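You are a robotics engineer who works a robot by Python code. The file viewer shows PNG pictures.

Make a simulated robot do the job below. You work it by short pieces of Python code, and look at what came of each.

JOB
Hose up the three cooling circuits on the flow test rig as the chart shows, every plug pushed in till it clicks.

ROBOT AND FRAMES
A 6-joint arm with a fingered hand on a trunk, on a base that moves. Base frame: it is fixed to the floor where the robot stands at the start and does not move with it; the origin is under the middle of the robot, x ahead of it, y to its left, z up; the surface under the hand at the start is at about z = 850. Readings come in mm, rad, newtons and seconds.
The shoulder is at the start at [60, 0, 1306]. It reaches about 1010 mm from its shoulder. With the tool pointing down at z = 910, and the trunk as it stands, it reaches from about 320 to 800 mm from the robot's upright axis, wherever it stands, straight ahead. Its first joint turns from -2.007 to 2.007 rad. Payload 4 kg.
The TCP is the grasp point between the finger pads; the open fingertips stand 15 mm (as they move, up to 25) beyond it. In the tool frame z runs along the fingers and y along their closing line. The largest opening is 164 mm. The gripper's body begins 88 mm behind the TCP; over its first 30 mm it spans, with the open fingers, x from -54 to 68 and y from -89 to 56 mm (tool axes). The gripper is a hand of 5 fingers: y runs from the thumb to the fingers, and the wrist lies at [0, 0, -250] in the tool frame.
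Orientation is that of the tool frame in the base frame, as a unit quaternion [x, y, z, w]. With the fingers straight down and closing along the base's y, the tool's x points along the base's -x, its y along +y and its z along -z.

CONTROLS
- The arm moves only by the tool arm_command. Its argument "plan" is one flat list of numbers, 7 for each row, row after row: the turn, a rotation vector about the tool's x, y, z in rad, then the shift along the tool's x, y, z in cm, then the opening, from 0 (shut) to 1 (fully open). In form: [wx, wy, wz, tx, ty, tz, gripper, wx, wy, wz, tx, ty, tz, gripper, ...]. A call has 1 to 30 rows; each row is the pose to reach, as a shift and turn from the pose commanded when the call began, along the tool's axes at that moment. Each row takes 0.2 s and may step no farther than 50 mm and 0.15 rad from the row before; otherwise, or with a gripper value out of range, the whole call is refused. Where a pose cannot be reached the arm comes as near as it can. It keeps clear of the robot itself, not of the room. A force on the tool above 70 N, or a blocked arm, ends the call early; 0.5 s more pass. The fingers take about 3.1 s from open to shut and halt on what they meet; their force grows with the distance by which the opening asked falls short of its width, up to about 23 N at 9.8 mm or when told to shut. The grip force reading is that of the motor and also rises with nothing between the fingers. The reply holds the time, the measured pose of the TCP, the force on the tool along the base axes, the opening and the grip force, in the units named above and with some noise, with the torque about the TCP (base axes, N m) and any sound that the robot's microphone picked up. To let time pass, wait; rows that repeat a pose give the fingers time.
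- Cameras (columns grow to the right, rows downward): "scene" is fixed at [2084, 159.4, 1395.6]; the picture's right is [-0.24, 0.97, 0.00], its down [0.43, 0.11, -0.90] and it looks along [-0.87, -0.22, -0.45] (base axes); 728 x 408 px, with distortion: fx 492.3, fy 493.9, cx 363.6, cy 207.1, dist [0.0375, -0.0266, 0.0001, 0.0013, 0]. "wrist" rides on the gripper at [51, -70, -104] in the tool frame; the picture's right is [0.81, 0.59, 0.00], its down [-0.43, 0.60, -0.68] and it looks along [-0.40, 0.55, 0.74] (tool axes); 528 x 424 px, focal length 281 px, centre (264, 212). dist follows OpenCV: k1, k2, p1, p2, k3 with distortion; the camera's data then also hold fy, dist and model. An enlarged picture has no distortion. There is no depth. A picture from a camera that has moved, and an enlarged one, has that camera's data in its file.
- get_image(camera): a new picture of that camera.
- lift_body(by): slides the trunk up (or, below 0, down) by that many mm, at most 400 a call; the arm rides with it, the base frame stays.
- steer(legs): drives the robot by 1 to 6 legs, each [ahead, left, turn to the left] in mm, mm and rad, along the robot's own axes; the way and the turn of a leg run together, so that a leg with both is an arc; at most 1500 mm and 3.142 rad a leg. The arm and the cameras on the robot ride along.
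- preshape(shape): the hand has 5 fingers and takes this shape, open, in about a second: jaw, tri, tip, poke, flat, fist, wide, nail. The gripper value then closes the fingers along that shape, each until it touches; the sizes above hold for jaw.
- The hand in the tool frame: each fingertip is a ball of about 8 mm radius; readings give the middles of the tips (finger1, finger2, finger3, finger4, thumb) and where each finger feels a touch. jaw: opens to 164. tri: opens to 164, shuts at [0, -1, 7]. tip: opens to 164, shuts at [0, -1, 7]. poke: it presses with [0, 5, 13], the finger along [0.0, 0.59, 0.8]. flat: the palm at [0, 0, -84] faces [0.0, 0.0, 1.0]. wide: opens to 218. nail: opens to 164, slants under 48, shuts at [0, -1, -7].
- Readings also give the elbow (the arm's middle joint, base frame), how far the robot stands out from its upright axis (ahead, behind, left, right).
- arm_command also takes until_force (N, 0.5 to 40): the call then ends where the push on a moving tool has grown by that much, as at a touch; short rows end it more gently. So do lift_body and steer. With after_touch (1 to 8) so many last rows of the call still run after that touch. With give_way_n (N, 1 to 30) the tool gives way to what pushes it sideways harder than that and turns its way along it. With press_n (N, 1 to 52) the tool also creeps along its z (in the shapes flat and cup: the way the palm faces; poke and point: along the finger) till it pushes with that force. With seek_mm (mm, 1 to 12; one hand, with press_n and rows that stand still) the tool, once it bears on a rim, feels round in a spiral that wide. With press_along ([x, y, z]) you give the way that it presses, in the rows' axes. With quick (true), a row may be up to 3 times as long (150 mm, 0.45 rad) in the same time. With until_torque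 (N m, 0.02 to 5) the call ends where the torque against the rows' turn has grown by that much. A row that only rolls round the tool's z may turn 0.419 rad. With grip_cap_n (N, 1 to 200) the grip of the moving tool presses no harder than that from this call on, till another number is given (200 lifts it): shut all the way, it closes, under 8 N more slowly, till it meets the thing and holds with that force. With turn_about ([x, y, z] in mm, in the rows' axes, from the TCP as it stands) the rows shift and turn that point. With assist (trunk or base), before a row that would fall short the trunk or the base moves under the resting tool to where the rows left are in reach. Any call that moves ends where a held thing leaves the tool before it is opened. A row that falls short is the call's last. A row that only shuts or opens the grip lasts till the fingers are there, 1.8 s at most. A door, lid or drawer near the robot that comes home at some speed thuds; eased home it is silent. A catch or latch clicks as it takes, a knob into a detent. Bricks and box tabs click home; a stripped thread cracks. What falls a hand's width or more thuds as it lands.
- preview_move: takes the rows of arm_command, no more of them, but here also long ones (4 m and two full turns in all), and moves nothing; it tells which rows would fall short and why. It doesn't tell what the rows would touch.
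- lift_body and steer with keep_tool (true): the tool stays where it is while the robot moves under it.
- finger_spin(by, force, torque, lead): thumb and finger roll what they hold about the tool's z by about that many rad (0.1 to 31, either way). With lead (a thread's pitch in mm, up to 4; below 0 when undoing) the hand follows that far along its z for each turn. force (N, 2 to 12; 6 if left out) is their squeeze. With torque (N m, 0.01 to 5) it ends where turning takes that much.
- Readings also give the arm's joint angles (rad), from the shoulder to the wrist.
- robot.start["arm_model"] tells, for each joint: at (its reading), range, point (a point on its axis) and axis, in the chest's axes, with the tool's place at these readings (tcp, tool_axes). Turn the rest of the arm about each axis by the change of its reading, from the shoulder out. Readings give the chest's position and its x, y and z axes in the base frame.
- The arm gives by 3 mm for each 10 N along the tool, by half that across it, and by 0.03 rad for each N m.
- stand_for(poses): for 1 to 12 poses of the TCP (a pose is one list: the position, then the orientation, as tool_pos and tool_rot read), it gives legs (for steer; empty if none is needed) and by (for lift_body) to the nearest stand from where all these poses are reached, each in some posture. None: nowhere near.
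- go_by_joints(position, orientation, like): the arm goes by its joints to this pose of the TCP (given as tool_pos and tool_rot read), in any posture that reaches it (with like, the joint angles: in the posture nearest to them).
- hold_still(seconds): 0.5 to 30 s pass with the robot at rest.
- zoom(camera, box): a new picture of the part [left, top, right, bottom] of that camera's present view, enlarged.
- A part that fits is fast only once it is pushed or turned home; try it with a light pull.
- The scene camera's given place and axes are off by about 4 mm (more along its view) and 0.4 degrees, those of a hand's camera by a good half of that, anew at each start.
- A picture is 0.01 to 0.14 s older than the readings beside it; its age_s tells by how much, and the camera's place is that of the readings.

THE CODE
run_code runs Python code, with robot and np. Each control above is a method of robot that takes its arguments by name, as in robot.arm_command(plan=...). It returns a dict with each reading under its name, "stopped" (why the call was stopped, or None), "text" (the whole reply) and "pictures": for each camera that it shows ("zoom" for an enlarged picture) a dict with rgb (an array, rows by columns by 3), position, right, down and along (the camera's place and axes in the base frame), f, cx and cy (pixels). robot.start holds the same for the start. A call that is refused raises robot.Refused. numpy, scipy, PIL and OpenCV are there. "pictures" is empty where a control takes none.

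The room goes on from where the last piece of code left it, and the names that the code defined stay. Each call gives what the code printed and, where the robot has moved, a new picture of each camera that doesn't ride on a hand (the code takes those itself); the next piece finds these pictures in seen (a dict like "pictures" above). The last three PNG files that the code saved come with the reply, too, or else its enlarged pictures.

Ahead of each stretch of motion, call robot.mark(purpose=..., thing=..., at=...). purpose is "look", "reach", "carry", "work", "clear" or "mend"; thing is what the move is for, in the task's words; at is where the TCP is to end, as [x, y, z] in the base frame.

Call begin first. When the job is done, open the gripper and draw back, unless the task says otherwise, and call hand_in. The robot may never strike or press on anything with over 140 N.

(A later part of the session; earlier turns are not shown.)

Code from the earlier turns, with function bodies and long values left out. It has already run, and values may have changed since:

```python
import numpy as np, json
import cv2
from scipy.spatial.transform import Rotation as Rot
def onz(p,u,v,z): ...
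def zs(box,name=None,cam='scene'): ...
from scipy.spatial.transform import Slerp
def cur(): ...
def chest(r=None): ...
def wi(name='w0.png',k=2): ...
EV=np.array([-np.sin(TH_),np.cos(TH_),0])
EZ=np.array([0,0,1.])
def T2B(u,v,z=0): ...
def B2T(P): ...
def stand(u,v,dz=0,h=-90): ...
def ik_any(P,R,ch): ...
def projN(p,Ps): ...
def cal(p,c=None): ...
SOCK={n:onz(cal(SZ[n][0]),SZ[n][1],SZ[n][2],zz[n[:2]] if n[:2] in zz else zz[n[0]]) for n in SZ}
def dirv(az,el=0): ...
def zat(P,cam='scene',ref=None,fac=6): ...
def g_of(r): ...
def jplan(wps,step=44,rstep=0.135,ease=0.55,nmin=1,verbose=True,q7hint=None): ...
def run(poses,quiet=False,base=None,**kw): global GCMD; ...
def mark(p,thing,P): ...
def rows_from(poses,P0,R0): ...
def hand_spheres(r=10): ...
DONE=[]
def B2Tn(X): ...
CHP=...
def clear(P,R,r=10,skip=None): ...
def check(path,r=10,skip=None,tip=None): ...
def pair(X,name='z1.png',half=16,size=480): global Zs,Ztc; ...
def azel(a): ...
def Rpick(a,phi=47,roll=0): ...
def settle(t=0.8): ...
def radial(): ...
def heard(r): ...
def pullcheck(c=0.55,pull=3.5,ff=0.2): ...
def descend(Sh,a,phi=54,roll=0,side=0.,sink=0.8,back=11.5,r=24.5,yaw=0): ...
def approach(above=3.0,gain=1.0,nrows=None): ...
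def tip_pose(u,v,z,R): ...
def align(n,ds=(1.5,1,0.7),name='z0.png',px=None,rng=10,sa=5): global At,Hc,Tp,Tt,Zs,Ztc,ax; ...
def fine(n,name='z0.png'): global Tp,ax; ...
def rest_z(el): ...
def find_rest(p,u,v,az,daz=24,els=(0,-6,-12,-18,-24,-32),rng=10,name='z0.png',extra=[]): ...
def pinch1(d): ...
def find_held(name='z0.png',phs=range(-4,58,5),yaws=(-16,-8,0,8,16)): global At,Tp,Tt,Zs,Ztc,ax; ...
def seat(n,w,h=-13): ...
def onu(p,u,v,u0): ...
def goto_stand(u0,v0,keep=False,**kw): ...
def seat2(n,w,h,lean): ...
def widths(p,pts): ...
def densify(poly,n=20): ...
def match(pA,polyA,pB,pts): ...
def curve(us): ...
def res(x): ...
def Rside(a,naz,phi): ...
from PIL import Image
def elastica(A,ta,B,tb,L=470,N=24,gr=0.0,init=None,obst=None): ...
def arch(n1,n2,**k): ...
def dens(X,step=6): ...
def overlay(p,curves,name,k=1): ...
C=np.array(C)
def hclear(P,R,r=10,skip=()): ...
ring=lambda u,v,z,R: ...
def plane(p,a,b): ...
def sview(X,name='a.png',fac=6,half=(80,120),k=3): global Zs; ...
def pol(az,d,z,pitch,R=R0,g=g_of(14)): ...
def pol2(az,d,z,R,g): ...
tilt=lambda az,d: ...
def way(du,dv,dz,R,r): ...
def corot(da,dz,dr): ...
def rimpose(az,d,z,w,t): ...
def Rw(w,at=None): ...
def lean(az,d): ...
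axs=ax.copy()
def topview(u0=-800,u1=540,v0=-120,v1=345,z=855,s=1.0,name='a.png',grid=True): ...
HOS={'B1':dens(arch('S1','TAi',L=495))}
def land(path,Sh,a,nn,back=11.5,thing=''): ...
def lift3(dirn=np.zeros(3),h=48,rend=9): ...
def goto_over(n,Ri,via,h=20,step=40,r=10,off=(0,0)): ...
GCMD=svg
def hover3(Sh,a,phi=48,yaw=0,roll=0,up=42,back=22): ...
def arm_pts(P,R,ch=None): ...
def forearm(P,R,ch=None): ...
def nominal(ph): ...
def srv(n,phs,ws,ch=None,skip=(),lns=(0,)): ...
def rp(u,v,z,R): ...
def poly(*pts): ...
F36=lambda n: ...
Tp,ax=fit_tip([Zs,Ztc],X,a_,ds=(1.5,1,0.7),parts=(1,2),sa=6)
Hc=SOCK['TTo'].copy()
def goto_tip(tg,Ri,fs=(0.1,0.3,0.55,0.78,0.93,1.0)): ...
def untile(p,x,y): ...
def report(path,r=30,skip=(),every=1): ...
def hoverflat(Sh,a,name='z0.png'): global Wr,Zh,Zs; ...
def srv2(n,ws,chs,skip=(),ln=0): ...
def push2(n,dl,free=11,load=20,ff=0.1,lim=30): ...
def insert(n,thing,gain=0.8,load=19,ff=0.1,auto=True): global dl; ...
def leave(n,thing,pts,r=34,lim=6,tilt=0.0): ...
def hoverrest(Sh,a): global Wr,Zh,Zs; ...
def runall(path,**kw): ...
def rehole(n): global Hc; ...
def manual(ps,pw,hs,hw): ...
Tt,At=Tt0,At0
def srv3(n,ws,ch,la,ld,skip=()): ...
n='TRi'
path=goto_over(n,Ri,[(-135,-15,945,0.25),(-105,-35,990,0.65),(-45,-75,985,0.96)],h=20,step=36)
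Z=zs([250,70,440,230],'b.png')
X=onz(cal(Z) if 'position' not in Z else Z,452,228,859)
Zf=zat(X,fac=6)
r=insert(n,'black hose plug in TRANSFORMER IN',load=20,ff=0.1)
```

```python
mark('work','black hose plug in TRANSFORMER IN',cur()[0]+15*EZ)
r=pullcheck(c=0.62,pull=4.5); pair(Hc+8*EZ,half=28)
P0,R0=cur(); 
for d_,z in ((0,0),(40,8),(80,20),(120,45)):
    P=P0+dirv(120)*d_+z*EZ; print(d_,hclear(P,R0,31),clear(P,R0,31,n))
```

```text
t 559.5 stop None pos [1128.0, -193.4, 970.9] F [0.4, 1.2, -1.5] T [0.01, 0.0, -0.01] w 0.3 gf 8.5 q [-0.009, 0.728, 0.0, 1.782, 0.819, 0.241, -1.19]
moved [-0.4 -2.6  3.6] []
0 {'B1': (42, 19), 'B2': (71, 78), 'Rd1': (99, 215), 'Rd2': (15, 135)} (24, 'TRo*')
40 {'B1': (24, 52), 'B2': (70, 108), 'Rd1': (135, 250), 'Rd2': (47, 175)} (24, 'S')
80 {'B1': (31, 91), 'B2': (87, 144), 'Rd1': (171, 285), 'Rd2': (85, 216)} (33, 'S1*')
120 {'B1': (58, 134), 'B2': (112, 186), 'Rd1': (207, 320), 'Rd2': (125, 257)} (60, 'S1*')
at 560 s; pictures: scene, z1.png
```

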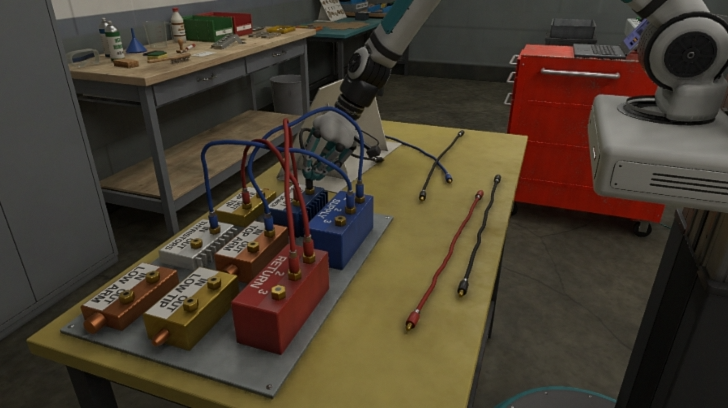

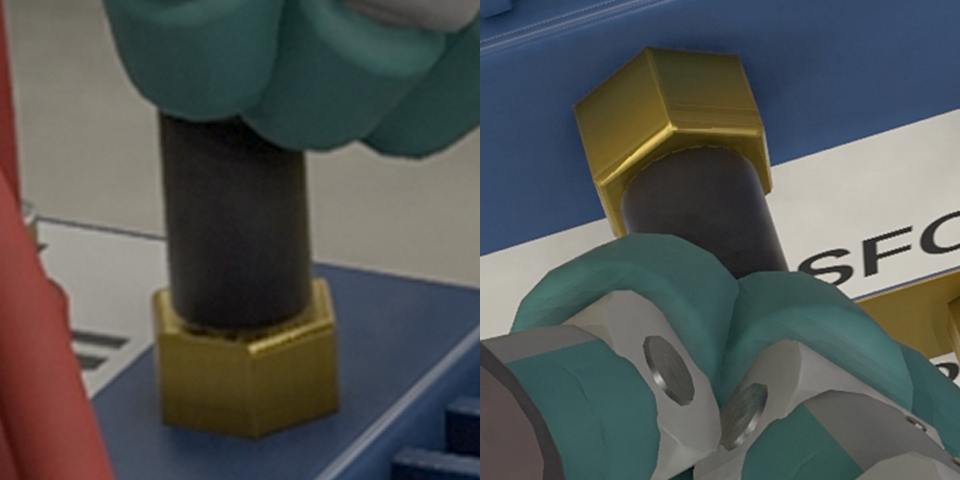

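```python
DONE.append('TRi')
r=leave(n,'black hose plug in TRANSFORMER IN',[(3,70,12),(0,55,35)],r=31)
Wr=cal(wi('a.png')); Z=zs([250,70,440,230],'b.png')
```

```text
min clearance (21, 'S') at row 8 of 28
w 115 [0.77, 0.71, 0.65, 0.59, 0.54, 0.49, 0.44]
t 567.1 stop None pos [1083.4, -77.8, 1016.8] F [1.0, -0.1, -0.7] T [0.0, -0.01, 0.0] w 46.3 gf 0.2 q [0.124, 0.433, 0.0, 2.161, 1.155, 0.253, -1.648]
[]
at 567 s; pictures: scene, a.png, b.png
```

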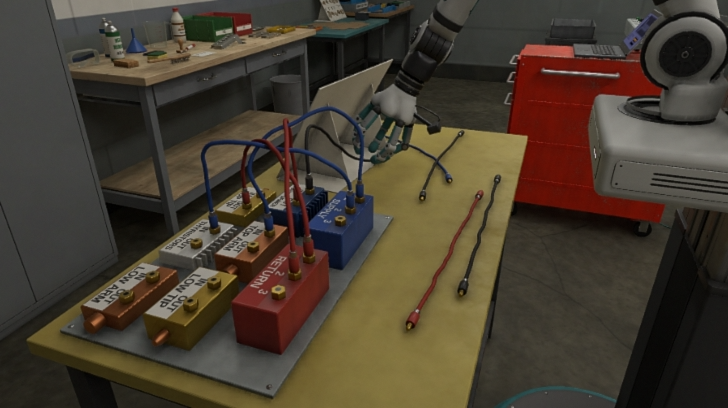

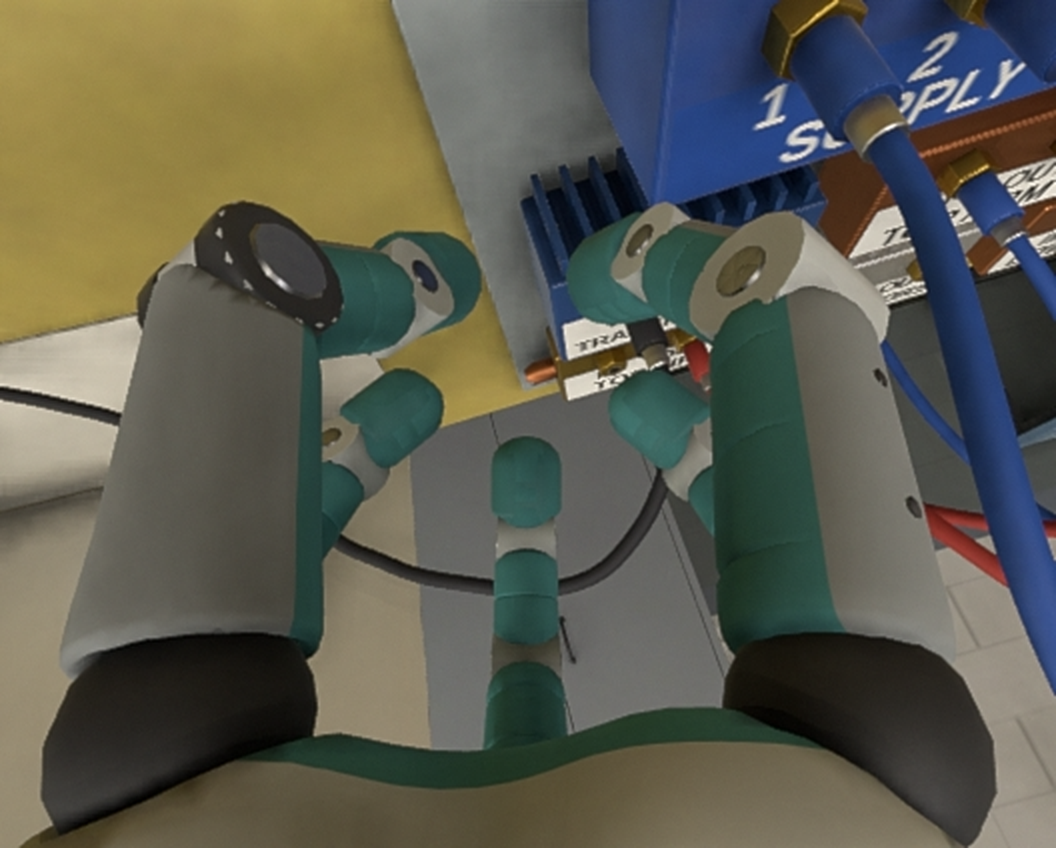

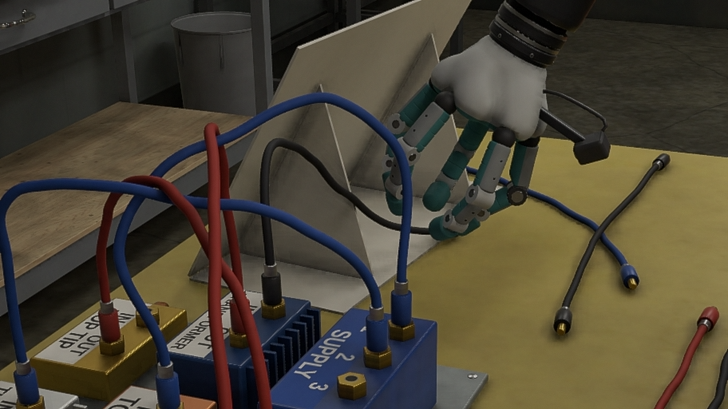

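```python
Sh,a=find_rest(Zf,-410,-66,160,daz=24); print(B2T(Sh),azel(a))
C=B2Tn(CHP); import matplotlib; matplotlib.use('Agg'); import matplotlib.pyplot as plt
fig,axs=plt.subplots(1,2,figsize=(12,5)); axs[0].scatter(C[:,0],C[:,1],c=C[:,2],s=4); axs[0].set_aspect('equal'); axs[1].scatter(C[:,1],C[:,2],c=C[:,0],s=4); axs[1].set_aspect('equal'); fig.savefig('b.png')
```

```text
rest fits [(1.22, [-408.9, -66.7, 156.6, 2.3, -0.0]), (1.19, [-411.9, -69.1, 153.6, 0.3, -0.0]), (1.17, [-409.3, -63.1, 173.5, -2.3, -0.0])]
[-408.87  -66.69  857.98] (np.float64(156.59486030028015), np.float64(2.2875791876635048))
Traceback (most recent call last):
  File "code258", line 2, in <module>
    C=B2Tn(CHP); import matplotlib; matplotlib.use('Agg'); import matplotlib.pyplot as plt
                 ^^^^^^^^^^^^^^^^^
ModuleNotFoundError: No module named 'matplotlib'
at 567 s; pictures: z0.png
```

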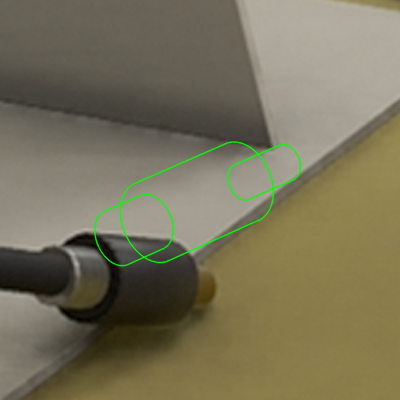

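```python
for z in (862,866,870,875): print(z,B2T(onz(Zf,338,229,z)).round(1),B2T(onz(Zf,385,236,z-10)).round(1))
t=B2T(onz(Zf,355,231,862))
Sh,a=find_rest(Zf,t[0],t[1],165,daz=18,els=(-6,-12,-18,-24)); print(B2T(Sh),azel(a))
im=Z['rgb'].copy(); Zc=cal(Z)
for q in projN(Zc,CHP): cv2.circle(im,(int(q[0]),int(q[1])),1,(0,255,0),-1)
Image.fromarray(im).resize((1456,818)).save('b.png')
C=B2Tn(CHP); print(len(C))
for px in [(492,137),(408,180),(174,345),(240,310)]: print(px,B2T(onz(Zf,*px,853)).round())
```

```text
862 [-368.9  -66.2  862. ] [-392.4  -49.4  852. ]
866 [-359.2  -62.9  866. ] [-382.7  -46.3  856. ]
870 [-349.5  -59.7  870. ] [-373.   -43.2  860. ]
875 [-337.3  -55.6  875. ] [-360.8  -39.4  865. ]
rest fits [(2.0, [-357.2, -62.5, 162.9, -19.1, 0.0]), (2.0, [-357.2, -62.5, 162.8, -19.2, 0.0]), (1.75, [-356.5, -57.0, 176.9, -21.6, 0.1])]
[-357.16  -62.46  866.09] (np.float64(162.94368234374633), np.float64(-19.059799589395205))
830
(492, 137) [-549.  -40.  853.]
(408, 180) [-470.  -62.  853.]
(174, 345) [-228.  -97.  853.]
(240, 310) [-276.  -83.  853.]
at 567 s; pictures: z0.png, b.png
```

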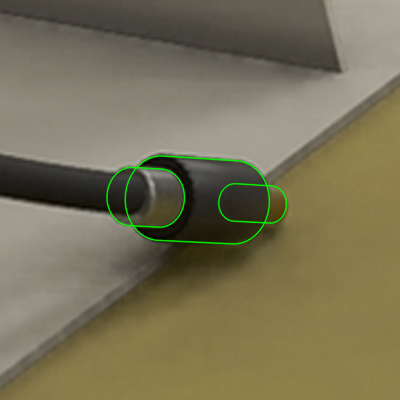

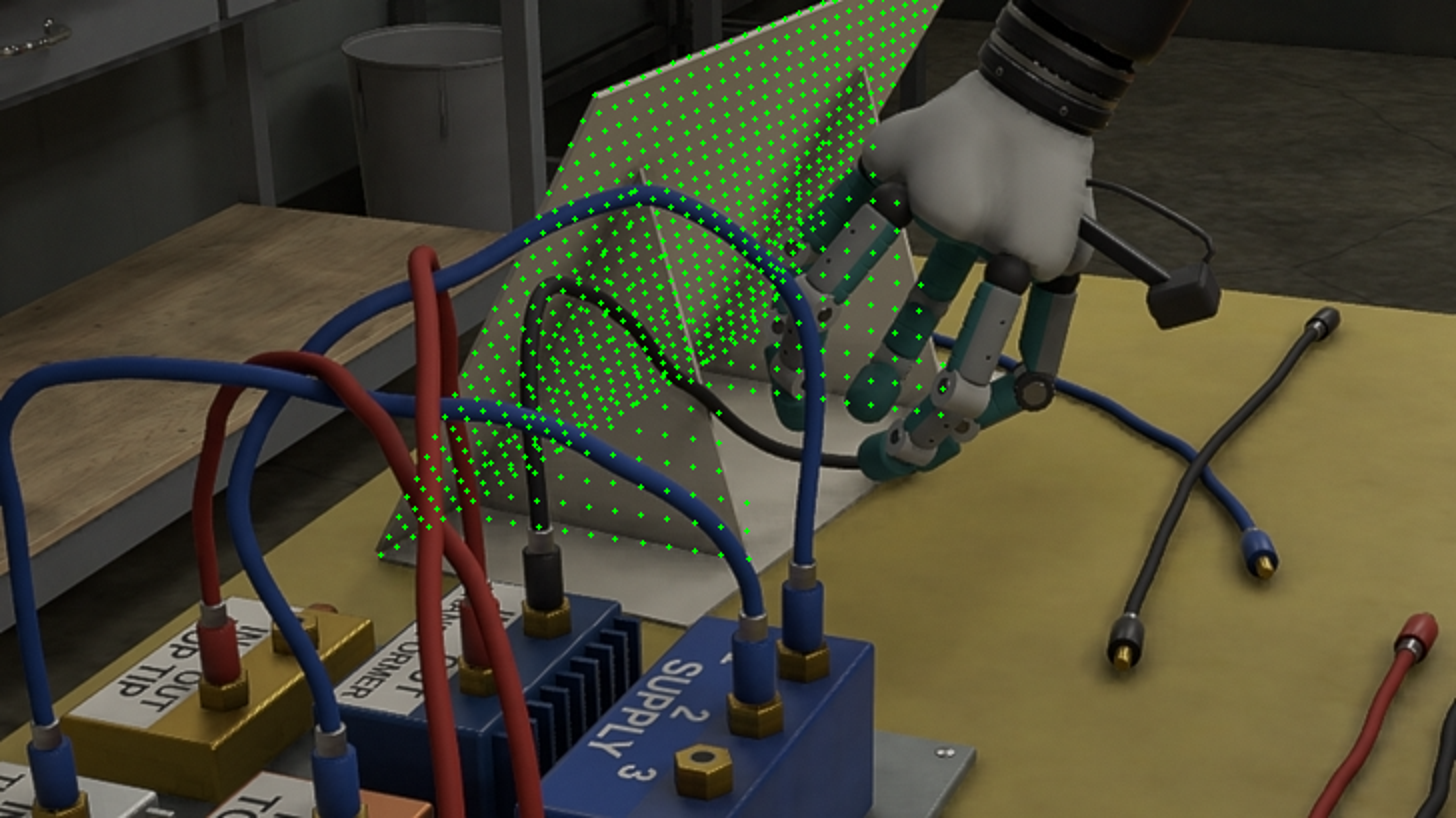

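```python
def pickpose(Sh,a,phi,roll,yaw,back=12,sink=2.2,r=24.5):
    R,nn=Rpick(a,phi,roll); R=Rot.from_rotvec(-nn*np.radians(yaw))*R
    return Sh-back*a+sink*nn-R.apply([0,0.809*(r-0.7),6.3]),R
def chartclear(P,R,r=26):
    S=hand_spheres(r); Xb=P+R.apply(S[:,:3]); d=(np.linalg.norm(Xb[:,None]-CHP[None],axis=2).min(1)-S[:,3]); return int(d.min()),int(d.argmin()),round(float((Xb[:,2]-S[:,3]).min()),1)
for phi in (42,48):
  for roll in (-35,-25,-15):
    for yaw in (-15,0,15):
        for sg in (1,-1):
            P,R=pickpose(Sh,a,phi,sg*roll,yaw); W=B2T(P+R.apply([0,0,-250]))
            if W[1]<-60: continue
            print(phi,sg*roll,yaw,chartclear(P,R),forearm(P,R)[0],forearm(P,R)[1]['chart'],W.round())
```

```text
42 35 -15 (44, 73, 851.5) 0.78 40 [-227.  -32. 1093.]
42 35 0 (57, 40, 848.6) 0.85 80 [-202.    0. 1070.]
42 35 15 (55, 40, 843.8) 0.8 123 [-188.   35. 1043.]
42 25 0 (54, 73, 851.7) 0.8 50 [-215.  -25. 1085.]
42 25 15 (53, 40, 847.7) 0.88 95 [-202.   15. 1065.]
42 15 0 (23, 73, 853.8) 0.68 19 [-227.  -53. 1096.]
42 15 15 (51, 40, 852.1) 0.88 65 [-216.  -10. 1082.]
48 35 -15 (59, 18, 851.7) 0.91 57 [-244.  -11. 1097.]
48 35 0 (67, 18, 850.0) 0.98 91 [-222.   17. 1077.]
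48 35 15 (65, 40, 845.5) 0.85 129 [-210.   48. 1053.]
48 25 -15 (27, 73, 853.4) 0.74 23 [-257.  -43. 1108.]
48 25 0 (63, 73, 851.8) 0.91 59 [-236.  -11. 1094.]
48 25 15 (64, 40, 849.6) 1.01 98 [-225.   24. 1076.]
48 15 0 (30, 73, 854.0) 0.77 26 [-250.  -41. 1105.]
48 15 15 (62, 40, 852.7) 0.97 66 [-240.   -3. 1093.]
at 567 s; pictures: none, as the robot has not moved
```

```python
HOS['K2']=poly(F36('TRi'),(8,-100,1030),(-30,-108,1065),(-110,-112,1035),(-232,-112,945),(-300,-85,890))
Ph,Rp=hover3(Sh,a,48,0,23)
P0,R0=cur(); sl=Slerp([0,1],Rot.concatenate([R0,Rp]))
path=jplan([(T2B(-170,25,1005),sl(0.45),g_of(31)),(T2B(-285,-25,955),sl(0.92),g_of(31)),(Ph,Rp,g_of(31))],step=42); check(path); report(path)
```

```text
rows 12 joint margins [1.63 0.75 0.41 1.83 0.88 1.45] q end [ 0.32  0.96  0.    1.5  -0.91  0.53 -0.63]
min clearance (46, 'table') at row 12 of 12
{'B1': (58, 143), 'B2': (118, 194), 'Rd1': (216, 329), 'Rd2': (135, 267), 'K2': (29, 174)} forearm {'B1': 178, 'B2': 262, 'Rd1': 315, 'Rd2': 257, 'K2': 134, 'chart': 74}
at 567 s; pictures: none, as the robot has not moved
```

```python
mark('reach','second plug of the black hose',Ph)
r=run(path); print(heard(r))
Sh,a=hoverrest(Sh,a)
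```

```text
t 570.5 stop None pos [781.4, -117.5, 925.5] F [-0.5, 1.1, 0.5] T [-0.02, 0.0, 0.0] w 46.3 gf 0.0 q [0.319, 0.944, 0.0, 1.525, -0.925, 0.522, -0.595]
[]
rest fits [(2.03, [-353.6, -62.8, 165.2, -18.8, 0.8]), (2.02, [-353.7, -63.1, 164.6, -18.1, 0.7]), (1.97, [-353.8, -61.2, 169.8, -23.6, 0.2])]
wrist only [-353.63  -62.79  866.71] [165. -19.] with scene [-354.12  -65.32  863.5 ] [162. -15.] 38.6
at 571 s; pictures: scene, a.png, z0.png
```

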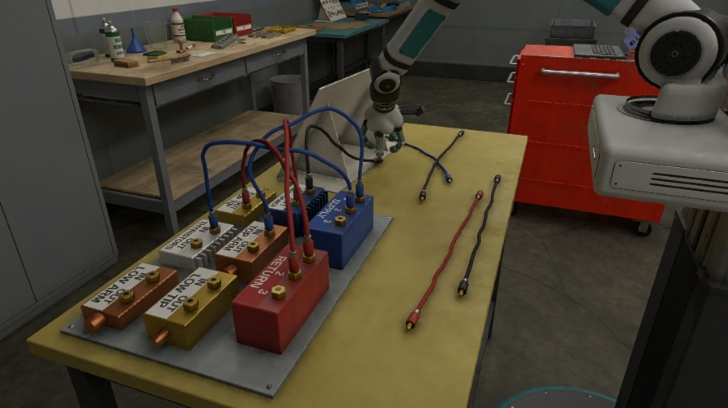

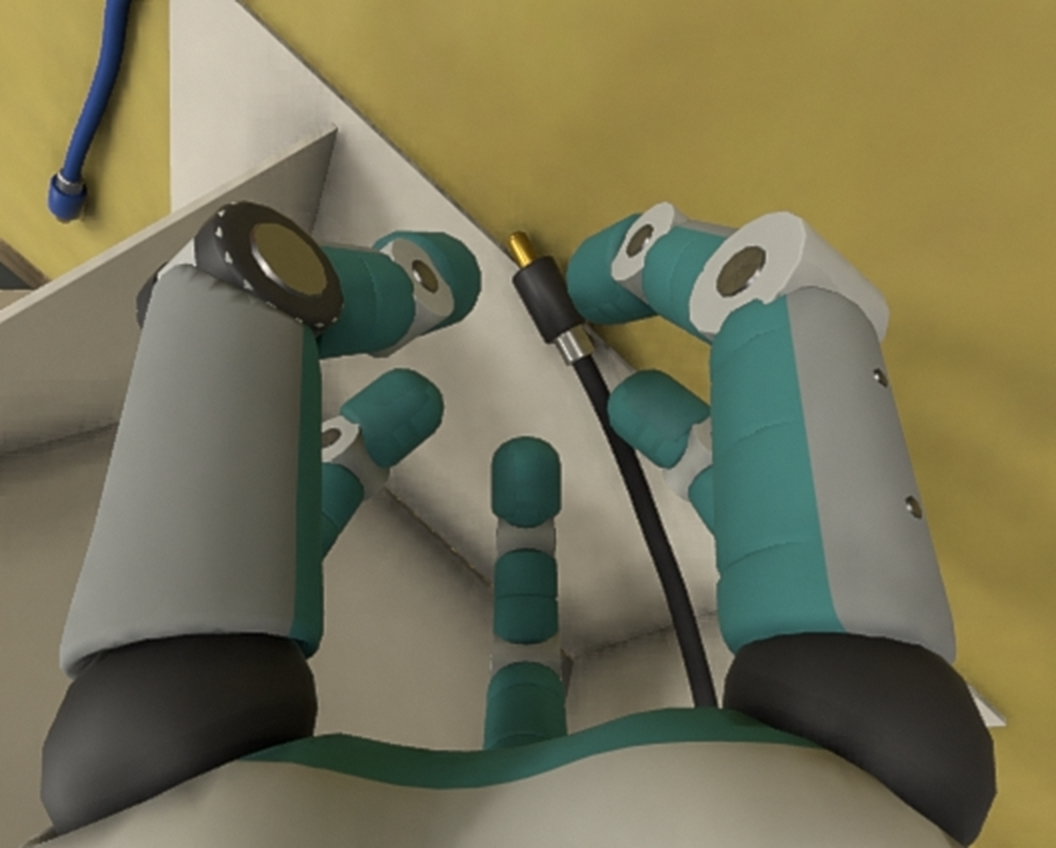

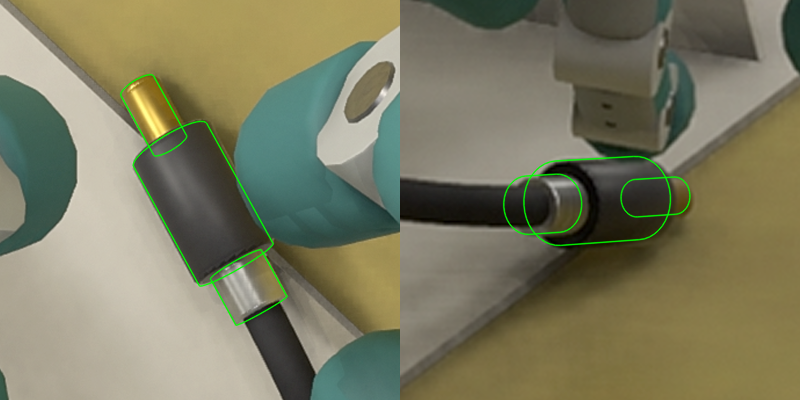

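```python
Sh=Sh+np.array([0,0,0.7])+0.5*EV
path,nn=descend(Sh,a,phi=48,roll=21,sink=1.8,back=12); check(path); report(path)
r=land(path,Sh,a,nn,12,'second plug of the black hose')
```

```text
min clearance (1, 'table') at row 6 of 6
{'B1': (237, 354), 'B2': (294, 406), 'Rd1': (311, 447), 'Rd2': (263, 393), 'K2': (12, 127)} forearm {'B1': 218, 'B2': 285, 'Rd1': 307, 'Rd2': 259, 'K2': 79, 'chart': 41}
t 572.0 stop None pos [772.9, -133.5, 880.5] F [-0.8, -0.4, -0.7] T [0.01, -0.02, -0.02] w 33.6 gf 0.0 q [0.295, 1.114, 0.0, 1.342, -0.958, 0.618, -0.595]
[[22.7, -7.6, 6.4], [14.4, 19.2, 5.7], [-14.4, 18.7, 5.5], [-22.2, -8.2, 5.8], [-0.3, -23.8, 5.4]] None []
tips z 861.7 871.9 ahead -0.8 side 0.8 down 0.5
at 572 s; pictures: scene, z1.png
```

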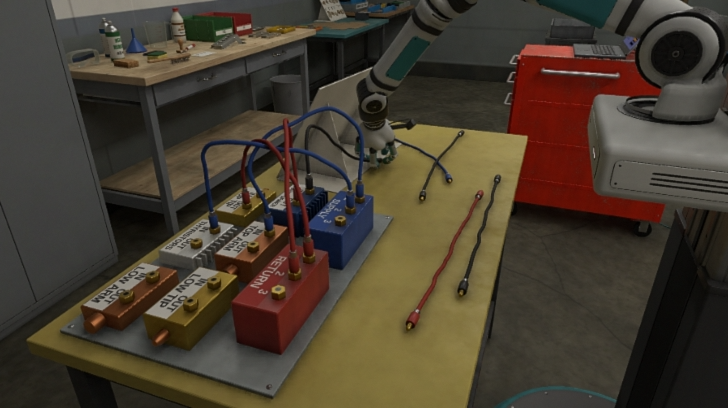

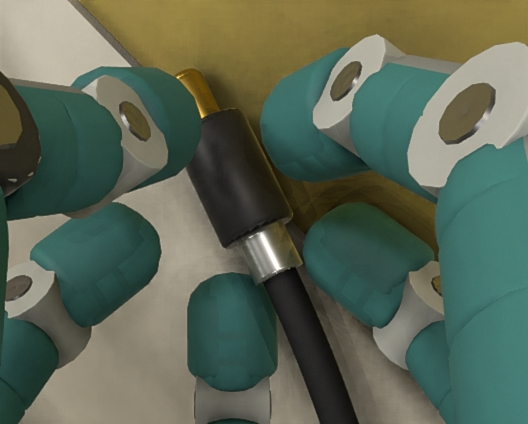

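```python
r=pinch1(nn*3.4-a*1.5)
mark('carry','second plug of the black hose',cur()[0]+55*(EZ+dirv(70)*0.7))
r=lift3(dirv(70)*0.7,h=55,rend=9); settle(2.0); find_held(); print(Tt,At)
```

```text
t 573.1 stop None pos [772.3, -134.0, 877.7] F [0.1, -0.4, 0.2] T [0.01, 0.0, 0.01] w 21.1 gf 0.7 q [0.293, 1.119, 0.0, 1.337, -0.958, 0.618, -0.592]
[[16.0, -4.7, 6.5], [10.7, 13.9, 5.8], [-10.5, 14.8, 5.0], [-15.7, -5.4, 5.9], [-0.5, -17.4, 5.4]] None
t 575.3 stop None pos [790.3, -99.3, 931.9] F [-0.4, -0.5, -0.4] T [-0.01, -0.02, 0.0] w 0.0 gf 4.9 q [0.29, 0.923, 0.0, 1.564, -0.995, 0.602, -0.545]
[[8.0, -3.1, 12.3], [9.3, 9.1, 12.6], [-10.0, 9.6, 13.5], [-9.0, -1.2, 11.4], [-0.3, -9.5, 10.9]] None
coarse 6 0 3.12 e 0.1
tip [-372.02  -27.84  876.22] axis(uvz) [-0.62 -0.05 -0.78] res 0.04 [61, 45] | tool: shoulder [ 1.79  5.25 26.48] axis [-0.   -0.13  0.99] phi 7.4
spacing 19.3 behind shoulder 13.8 axis outside pinch by -2.3 side 2.2
[ 1.74  0.23 65.16] [-0.   -0.13  0.99]
at 578 s; pictures: scene, z0.png
```

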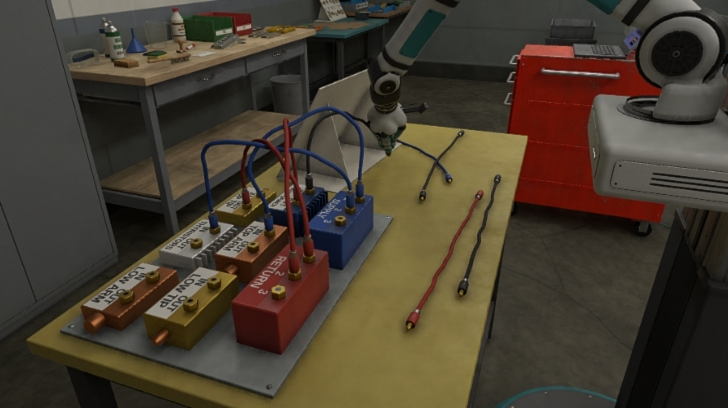

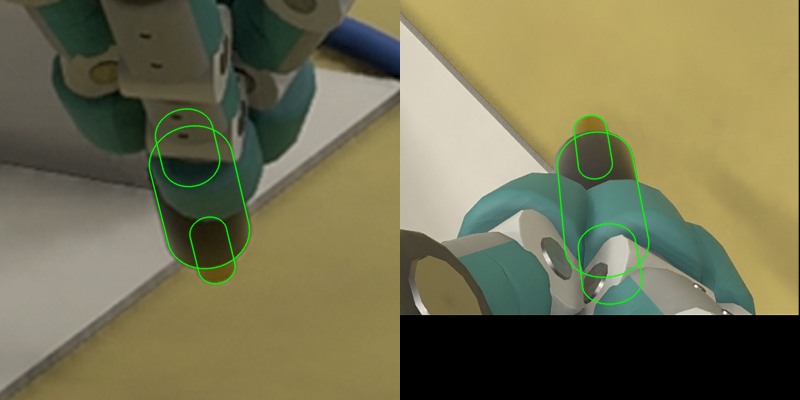

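```python
HOS.pop('K2',None); n='THo'; dz=chest()[0][2]-1306.4; print(dz)
for u0 in (150,250):
    print('u0',u0); srv3(n,(-20,-10,0,10,20,30,45,60,75,90),stand(u0,622,dz),90,4)
for d2 in (-150,-100,-48,0):
    R=lean(90,4)*Rw(5); print(d2,[float(round(ik_any(SOCK[n]+h*EZ-R.apply(Tt),R,stand(240,622,d2))[1],2)) for h in (150,100,40,0,-20)])
```

```text
-47.40000000000009
u0 150
THo w -20 -9.0 (30, 'THi*') [{'B2': (15, 129)}, {'B2': (13, 121)}] {'Rd2': 26} cam [ 327. -299. 1056.]
THo w -10 -9.0 (32, 'THi*') [{'B2': (22, 132)}, {'B2': (20, 125)}] {} cam [ 341. -285. 1055.]
THo w 0 -9.0 (35, 'THi*') [{'B2': (19, 134)}, {'B2': (26, 128)}] {} cam [ 351. -269. 1054.]
THo w 10 -9.0 (34, 'THi*') [{'B2': (16, 133)}, {'B2': (22, 129)}] {} cam [ 359. -251. 1053.]
THo w 20 -9.0 (31, 'THi*') [{'B2': (12, 131)}, {'B2': (15, 129)}] {'Rd2': 19} cam [ 364. -233. 1051.]
THo w 30 -9.0 (28, 'THi*') [{'B2': (5, 127)}, {'B2': (9, 127)}] {} cam [ 365. -213. 1050.]
THo w 45 0.3 (26, 'THi*') [{'B2': (1, 119)}, {'B2': (2, 121)}] {} cam [ 360. -185. 1048.]
THo w 60 0.38 (25, 'THi*') [{'B2': (5, 108)}, {'B2': (4, 112)}] {} cam [ 349. -158. 1046.]
THo w 75 0.43 (27, 'THi*') [{'B2': (0, 94)}, {'B2': (9, 100)}] {} cam [ 330. -136. 1045.]
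THo w 90 0.45 (23, 'THi*') [{'B2': (-11, 76)}, {'B2': (1, 84)}] {} cam [ 307. -119. 1043.]
u0 250
THo w -20 -9.0 (30, 'THi*') [{'B2': (15, 129)}, {'B2': (13, 121)}] {} cam [ 327. -299. 1056.]
THo w -10 -9.0 (32, 'THi*') [{'B2': (22, 132)}, {'B2': (20, 125)}] {} cam [ 341. -285. 1055.]
THo w 0 -9.0 (35, 'THi*') [{'B2': (19, 134)}, {'B2': (26, 128)}] {} cam [ 351. -269. 1054.]
THo w 10 -9.0 (34, 'THi*') [{'B2': (16, 133)}, {'B2': (22, 129)}] {} cam [ 359. -251. 1053.]
THo w 20 0.22 (31, 'THi*') [{'B2': (12, 131)}, {'B2': (15, 129)}] {} cam [ 364. -233. 1051.]
THo w 30 0.31 (28, 'THi*') [{'B2': (5, 127)}, {'B2': (9, 127)}] {} cam [ 365. -213. 1050.]
THo w 45 0.39 (26, 'THi*') [{'B2': (1, 119)}, {'B2': (2, 121)}] {} cam [ 360. -185. 1048.]
THo w 60 0.45 (25, 'THi*') [{'B2': (5, 108)}, {'B2': (4, 112)}] {} cam [ 349. -158. 1046.]
THo w 75 0.48 (27, 'THi*') [{'B2': (0, 94)}, {'B2': (9, 100)}] {} cam [ 330. -136. 1045.]
THo w 90 0.49 (23, 'THi*') [{'B2': (-11, 76)}, {'B2': (1, 84)}] {} cam [ 307. -119. 1043.]
-150 [-9.0, -9.0, -9.0, -9.0, -9.0]
-100 [-9.0, -9.0, -9.0, -9.0, -9.0]
-48 [-9.0, -9.0, -9.0, -9.0, -9.0]
0 [-9.0, -9.0, -9.0, -9.0, -9.0]
at 578 s; pictures: none, as the robot has not moved
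```

```python
for u0 in (260,285,310):
  for dz_ in (-47,-90):
    print(u0,dz_,[(w,[float(round(ik_any(SOCK[n]+h*EZ-(lean(90,4)*Rw(w)).apply(Tt),lean(90,4)*Rw(w),stand(u0,622,dz_))[1],2)) for h in (100,20,-22)]) for w in (10,15,20,25)])
for dz_ in (-47,0,60,120):
    for (u,v,w,la,ld,u0) in [(-100,0,120,90,0,-38),(13,20,90,90,0,-38),(13,20,90,90,15,-38),(150,-60,30,90,15,-38),(150,-60,30,90,15,285),(230,-170,20,90,15,285),(230,-170,20,110,25,285)]:
        R=lean(la,ld)*Rw(w); zz=[z for z in range(950,1400,10) if ik_any(T2B(u,v,z)-R.apply(Tt),R,stand(u0,622,dz_))[1]>0.05]
        print(dz_,(u,v,w,ld,u0),zz[:1],zz[-1:],end=' | ')
    print()
```

```text
260 -47 [(10, [-9.0, -9.0, -9.0]), (15, [0.04, 0.16, 0.15]), (20, [0.1, 0.21, 0.23]), (25, [0.14, 0.25, 0.28])]
260 -90 [(10, [-9.0, 0.03, -9.0]), (15, [-9.0, 0.11, 0.16]), (20, [-0.01, 0.16, 0.21]), (25, [0.04, 0.2, 0.25])]
285 -47 [(10, [-9.0, 0.1, -9.0]), (15, [0.06, 0.17, 0.18]), (20, [0.11, 0.22, 0.24]), (25, [0.14, 0.26, 0.29])]
285 -90 [(10, [-9.0, 0.06, 0.1]), (15, [-9.0, 0.12, 0.17]), (20, [0.0, 0.17, 0.22]), (25, [0.05, 0.2, 0.26])]
310 -47 [(10, [-9.0, 0.09, -9.0]), (15, [0.06, 0.18, 0.18]), (20, [0.11, 0.22, 0.25]), (25, [0.15, 0.26, 0.29])]
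310 -90 [(10, [-9.0, 0.06, 0.09]), (15, [-9.0, 0.13, 0.17]), (20, [0.0, 0.17, 0.22]), (25, [0.05, 0.21, 0.26])]
-47 (-100, 0, 120, 0, -38) [950] [1270] | -47 (13, 20, 90, 0, -38) [950] [1290] | -47 (13, 20, 90, 15, -38) [950] [1390] | -47 (150, -60, 30, 15, -38) [950] [1330] | -47 (150, -60, 30, 15, 285) [950] [1380] | -47 (230, -170, 20, 15, 285) [950] [1300] | -47 (230, -170, 20, 25, 285) [950] [1390] | 
0 (-100, 0, 120, 0, -38) [950] [1310] | 0 (13, 20, 90, 0, -38) [950] [1340] | 0 (13, 20, 90, 15, -38) [950] [1390] | 0 (150, -60, 30, 15, -38) [950] [1380] | 0 (150, -60, 30, 15, 285) [950] [1390] | 0 (230, -170, 20, 15, 285) [950] [1350] | 0 (230, -170, 20, 25, 285) [950] [1390] | 
60 (-100, 0, 120, 0, -38) [950] [1370] | 60 (13, 20, 90, 0, -38) [950] [1390] | 60 (13, 20, 90, 15, -38) [950] [1390] | 60 (150, -60, 30, 15, -38) [950] [1390] | 60 (150, -60, 30, 15, 285) [950] [1390] | 60 (230, -170, 20, 15, 285) [950] [1390] | 60 (230, -170, 20, 25, 285) [950] [1390] | 
120 (-100, 0, 120, 0, -38) [950] [1390] | 120 (13, 20, 90, 0, -38) [950] [1390] | 120 (13, 20, 90, 15, -38) [950] [1390] | 120 (150, -60, 30, 15, -38) [950] [1390] | 120 (150, -60, 30, 15, 285) [950] [1390] | 120 (230, -170, 20, 15, 285) [950] [1390] | 120 (230, -170, 20, 25, 285) [950] [1390] |
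at 578 s; pictures: none, as the robot has not moved
```

```python
def RT(w,tilt=0,az=None):
    """plug tilted by tilt toward azimuth az (default: the thumb's side)"""
    return lean((w if az is None else az)+180,tilt)*Rw(w)
P0,R0=cur(); print(np.round(azel(R0.apply(At))),np.round(azel(R0.apply([0,-1,0]))))
R1=RT(145,28,175); R2=RT(122,14,160); R3=RT(100,4,150)
path=jplan([tip_pose(-300,15,960,R1),tip_pose(-180,35,1030,R2),tip_pose(-75,25,1075,R3)],step=38); check(path); report(path)
def hose_need(P,R,n0):
    X=P+R.apply(Tt-52*At); d=X-F36(n0); return int(np.linalg.norm(d)),int((azel(-d)[0]-azel(R.apply([0,1,0]))[0]+180)%360-180)
print([hose_need(P,R,'TRi') for P,R,g in path]); print([round(float(ik_any(path[-1][0],path[-1][1],stand(u0,622,dz))[1]),2) for u0 in (-38,100,200,285)])
```

```text
[184. -51.] [147.  25.]
rows 12 joint margins [1.67 0.64 0.74 1.9  0.52 2.18] q end [ 0.05  0.33  0.    1.83 -0.04  0.89 -0.21]
min clearance (67, 'table') at row 1 of 12
{'B1': (106, 165), 'B2': (188, 249), 'Rd1': (235, 319), 'Rd2': (174, 258)} forearm {'B1': 220, 'B2': 288, 'Rd1': 322, 'Rd2': 270, 'chart': 83}
[(359, 20), (348, 17), (331, 15), (313, 15), (296, 17), (278, 19), (262, 21), (246, 22), (233, 24), (225, 25), (220, 25), (219, 24)]
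[0.52, 0.5, 0.45, 0.38]
at 578 s; pictures: none, as the robot has not moved
```

```python
mark('carry','second plug of the black hose to THYRISTORS OUT',path[-1][0])
r=run(path,); print(heard(r),r['fingertips'])
if not r['stopped']:
    r=goto_stand(280,624,keep=True); print(r['fingertips'])
settle(0.5); Wr=cal(wi('a.png')); Z=zs([230,40,440,220],'b.png')
```

```text
t 581.5 stop None pos [1056.8, -74.9, 1140.7] F [0.0, 0.5, -0.2] T [0.02, 0.03, 0.0] w 0.0 gf 7.7 q [0.051, 0.337, 0.0, 1.813, -0.038, 0.902, -0.202]
[] [[6.7, -1.6, 10.0], [9.7, 8.5, 11.9], [-8.6, 8.9, 13.9], [-8.0, -0.6, 11.6], [-0.5, -7.5, 10.5]]
t 588.5 stop None pos [1054.8, -74.9, 1139.8] F [-0.2, -0.3, 0.2] T [0.0, -0.02, 0.03] w 0.0 gf 8.5 q [0.588, 0.614, 0.0, 1.389, 0.023, 1.045, -0.771]
leg [ -2.62 316.15   0.  ] now [ 279.02  622.26 1258.2 ] -90.5 []
[[6.7, -1.6, 10.0], [9.7, 8.5, 11.9], [-8.6, 8.9, 13.9], [-8.0, -0.6, 11.6], [-0.5, -7.5, 10.5]]
at 590 s; pictures: scene, a.png, b.png
```

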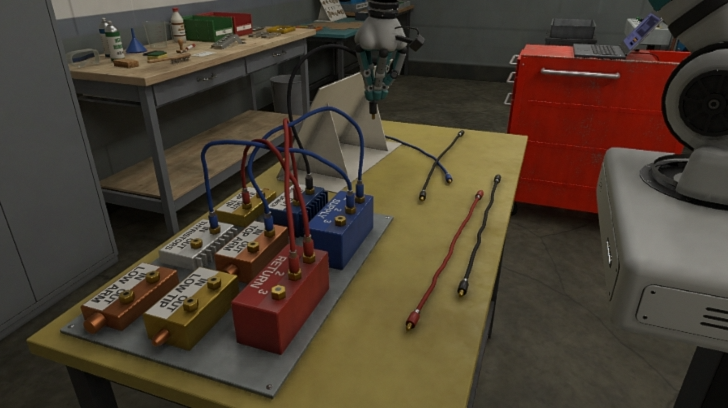

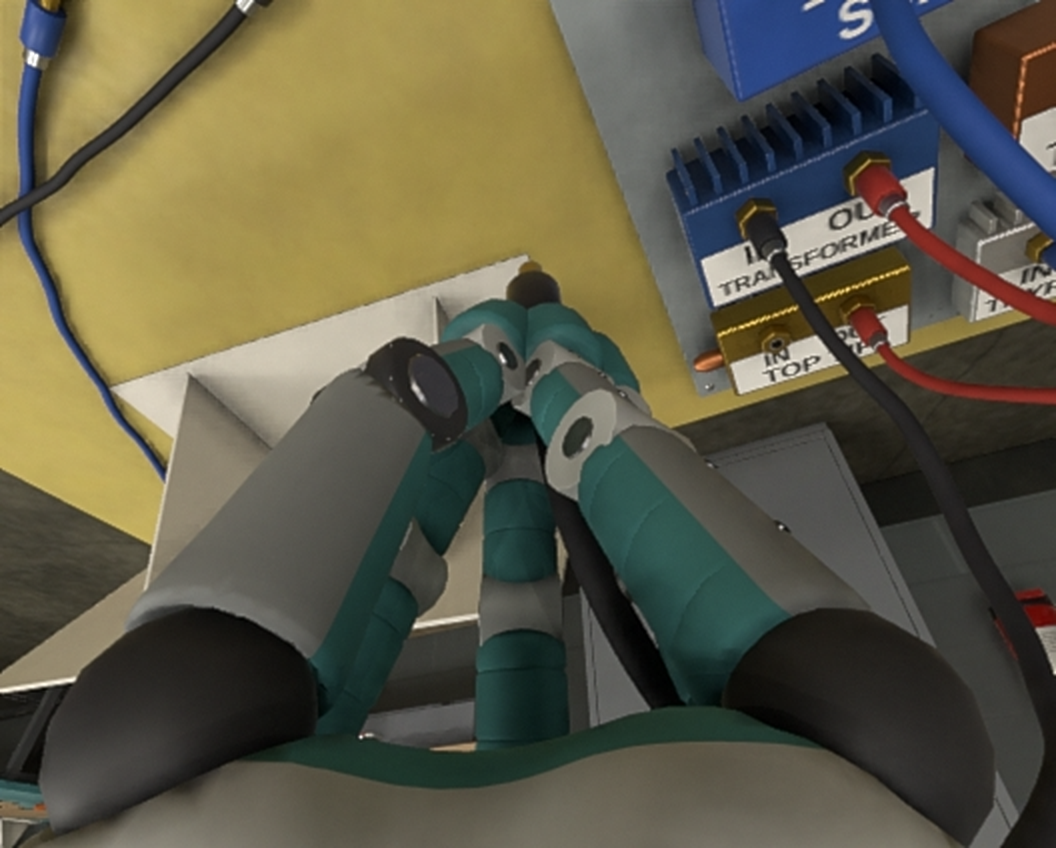

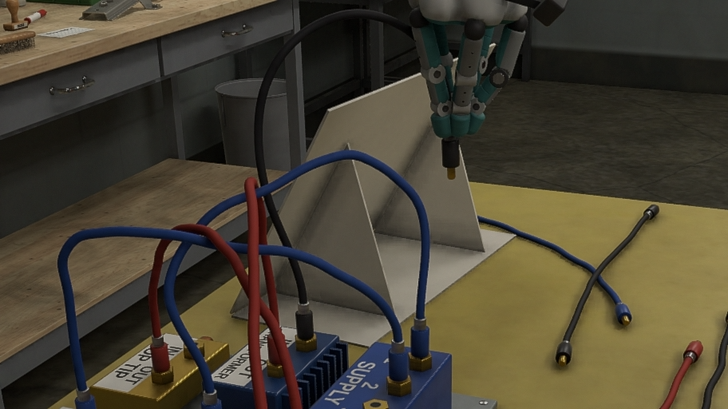

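```python
Ri=lean(90,4)*Rw(20); t=B2T(SOCK[n])
wps=[tip_pose(-10,-25,1135,RT(62,3,20)),tip_pose(70,-85,1162,RT(25,18,-10)),tip_pose(175,-165,1150,RT(15,18,-25)),tip_pose(258,-222,1050,lean(90,6)*RT(18,7,0)),tip_pose(t[0]+1,t[1],t[2]+20,Ri)]
path=jplan(wps,step=38); check(path); report(path)
print([hose_need(P,R,'TRi') for P,R,g in path])
def tipclear(path):
    return [int(min(np.linalg.norm(H-(P+R.apply(Tt-k*At)),axis=1).min() for H in HOS.values() for k in (0,20,40))-11) for P,R,g in path]
print(tipclear(path)); print(robot.preview_move(plan=rows_from(path[:30],*cur()))['text'][:400])
```

```text
rows 24 joint margins [1.38 0.9  0.44 2.64 0.03 1.72] q end [-0.03  1.36  0.    0.47 -0.13  1.2   1.29]
min clearance (55, 'THi*') at row 24 of 24
{'B1': (61, 131), 'B2': (8, 132), 'Rd1': (75, 182), 'Rd2': (89, 192)} forearm {'B1': 138, 'B2': 114, 'Rd1': 122, 'Rd2': 101, 'chart': 286}
[(218, 28), (217, 31), (218, 36), (221, 40), (227, 44), (235, 47), (241, 48), (244, 45), (247, 37), (249, 22), (251, 3), (253, -20), (259, -32), (270, -35), (283, -37), (294, -38), (301, -40), (304, -42), (303, -43), (295, -45), (288, -45), (281, -46), (275, -47), (273, -47)]
[123, 115, 106, 99, 95, 93, 90, 85, 79, 73, 70, 65, 64, 58, 55, 39, 31, 38, 47, 49, 52, 53, 50, 49]
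every row is in reach
fingertips at the last pose, as now bent (base frame): [[1371.0, -361.0, 974.0], [1363.0, -366.0, 973.0], [1357.0, -348.0, 971.0], [1367.0, -347.0, 972.0], [1376.0, -353.0, 972.0]]
at 592 s; pictures: scene
```

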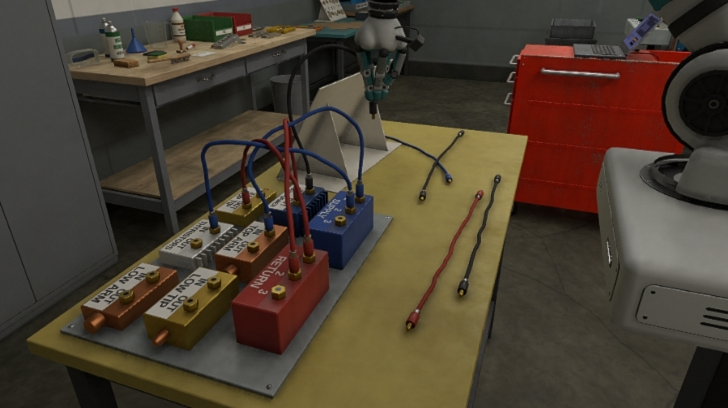

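```python
mark('carry','second plug of the black hose to THYRISTORS OUT',path[-1][0])
r=run(path); print(heard(r),r['fingertips']); settle(0.8)
d=align(n); Z=zs([150,70,350,260],'b.png')
```

```text
t 597.9 stop None pos [1370.7, -353.9, 984.3] F [-0.3, -0.7, 0.0] T [-0.02, -0.01, -0.04] w 0.0 gf 7.9 q [-0.028, 1.326, 0.0, 0.522, -0.136, 1.182, 1.293]
[] [[7.6, -1.6, 10.9], [9.7, 8.5, 11.9], [-8.6, 8.9, 13.9], [-7.7, -0.6, 10.4], [-0.5, -7.5, 10.5]]
coarse 3.6 (-4, 8) 0.65
tip [ 256.21 -228.47  918.58] axis(uvz) [-0.   -0.1  -0.99] res 0.14 [92, 44] | tool: shoulder [ 0.67  5.23 27.83] axis [ 0.03 -0.12  0.99] phi 6.8
spacing 18.4 behind shoulder 15.2 axis outside pinch by -1.7 side -0.3
hole [ 253.69 -228.12  897.12] vs map [-0.29 -0.44 -0.38] e 0.14 r,score [(5.23, 0.37), (5.21, 0.48)] | hole-tip [ -2.53   0.35 -21.46] tilt 5.9
at 601 s; pictures: scene, z0.png, b.png
```

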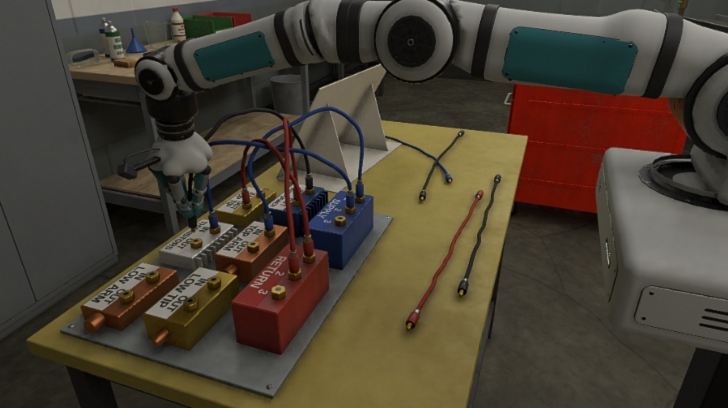

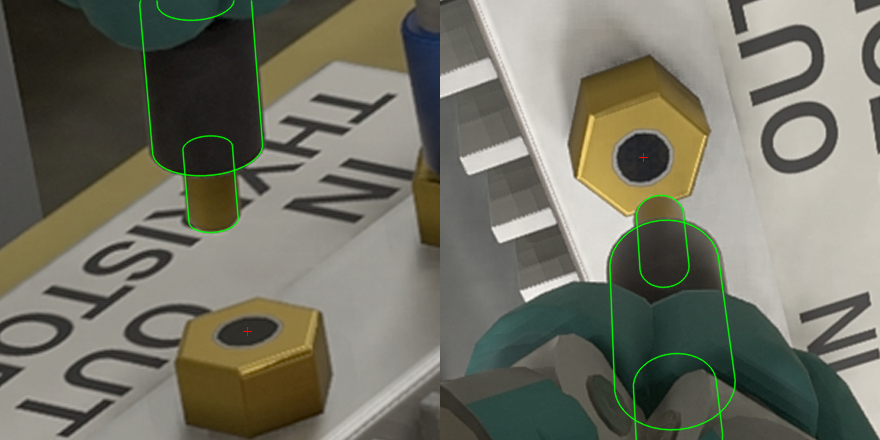

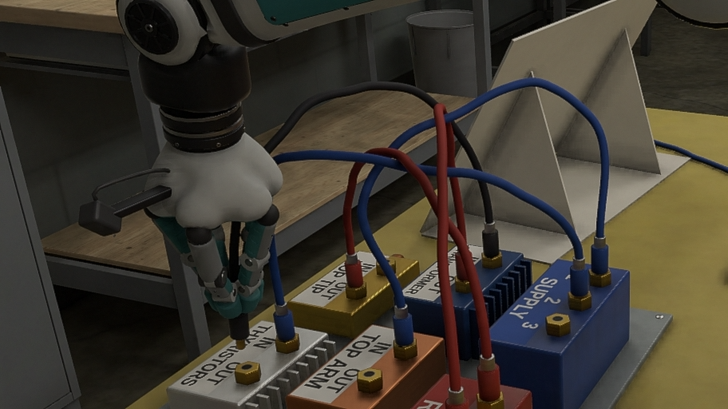

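```python
for g_ in (0.2,0.3,0.4,0.5):
    pa=approach(3.0,g_); P1,R1,_=pa[-1]; pp=pa+[(P1-(EZ+0.08*radial())*z,R1,GCMD) for z in (12,24,33)]
    print(g_,robot.preview_move(plan=rows_from(pp,*cur()))['text'].split('\n')[0][:200],[round(float(ik_any(P,R,chest())[0][3]),2) for P,R,g in pp[-4:]])
```

```text
0.2 every row is in reach [0.23, 0.22, 0.23, 0.24]
0.3 every row is in reach [0.03, 0.22, -0.15, 0.4]
0.4 would fall short: row 2, 3, 4, 5, 6 (row 2: the arm is stretched; short by 4.0 mm and 0.017 rad; the last pose is in reach with the trunk moved by -50.0 mm; with assist the robot looks for a place fro [-0.13, 0.54, 0.54, 0.54]
0.5 would fall short: row 2, 3, 4, 5, 6 (row 2: the arm is stretched; short by 6.0 mm and 0.017 rad; no clear posture reaches the last pose from here; it does with the base 100.0 mm ahead and 0.0 to the l [0.17, 0.17, 0.17, 0.17]
at 604 s; pictures: scene
```

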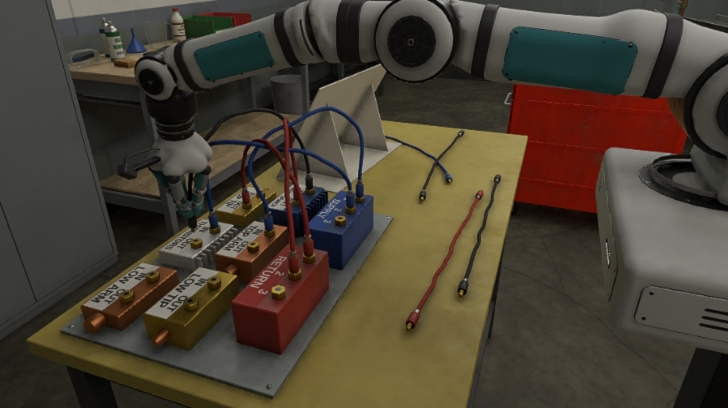

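```python
def approach2(above=3.0,gain=1.0,yaw=0.,nrows=None):
    P0,R0=cur(); Rc,_=Rot.align_vectors([-EZ],[ax]); Rc=Rot.from_rotvec(Rc.as_rotvec()*gain)*Rot.from_rotvec(-ax*np.radians(yaw))
    tl=R0.inv().apply(Tp-P0); tgt=Hc+above*EZ; k=nrows or max(2,int(np.ceil(np.linalg.norm(tgt-Tp)/7)),int(np.ceil(Rc.magnitude()/0.06))+1); path=[]
    for i in range(1,k+1):
        f=i/k; fl=min(1,i/max(1,k-1)); R=Rot.from_rotvec(Rc.as_rotvec()*fl)*R0
        t=Tp+np.r_[(tgt-Tp)[:2]*fl,(tgt-Tp)[2]*f]; path.append((t-R.apply(tl),R,GCMD))
    return path
pa=approach2(3.0,0.3,6); P1,R1,_=pa[-1]; pp=pa+[(P1-(EZ+0.08*radial())*z,R1,GCMD) for z in (12,24,33)]
txt=robot.preview_move(plan=rows_from(pp,*cur()))['text'].split('\n')[0][:200]; print(txt,azel(R1.apply([0,-1,0])),hclear(P1,R1))
if txt.startswith('every'):
    mark('carry','second plug of the black hose to THYRISTORS OUT',P1)
    r=run(pa); settle(0.7); pair(Hc+5*EZ,name='b.png'); dl=fine(n)
```

```text
every row is in reach (np.float64(25.746818674695714), np.float64(-8.666522435622179)) {'B1': (67, 173), 'B2': (8, 130), 'Rd1': (84, 182), 'Rd2': (139, 216)}
t 607.2 stop None pos [1367.3, -353.9, 965.1] F [-0.2, 0.3, 0.0] T [0.03, 0.04, 0.0] w 0.0 gf 8.2 q [-0.021, 1.419, 0.0, 0.391, -0.124, 1.236, 1.168]
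tip [ 255.74 -226.44  898.78] axis(uvz) [ 0.12  0.03 -0.99] res 0.2 [81, 27] | tool: shoulder [ 3.06  8.17 29.61] axis [-0.01 -0.27  0.96] phi 15.8
hole-tip [-2.05 -1.68 -1.66]
at 609 s; pictures: scene, b.png, z0.png
```

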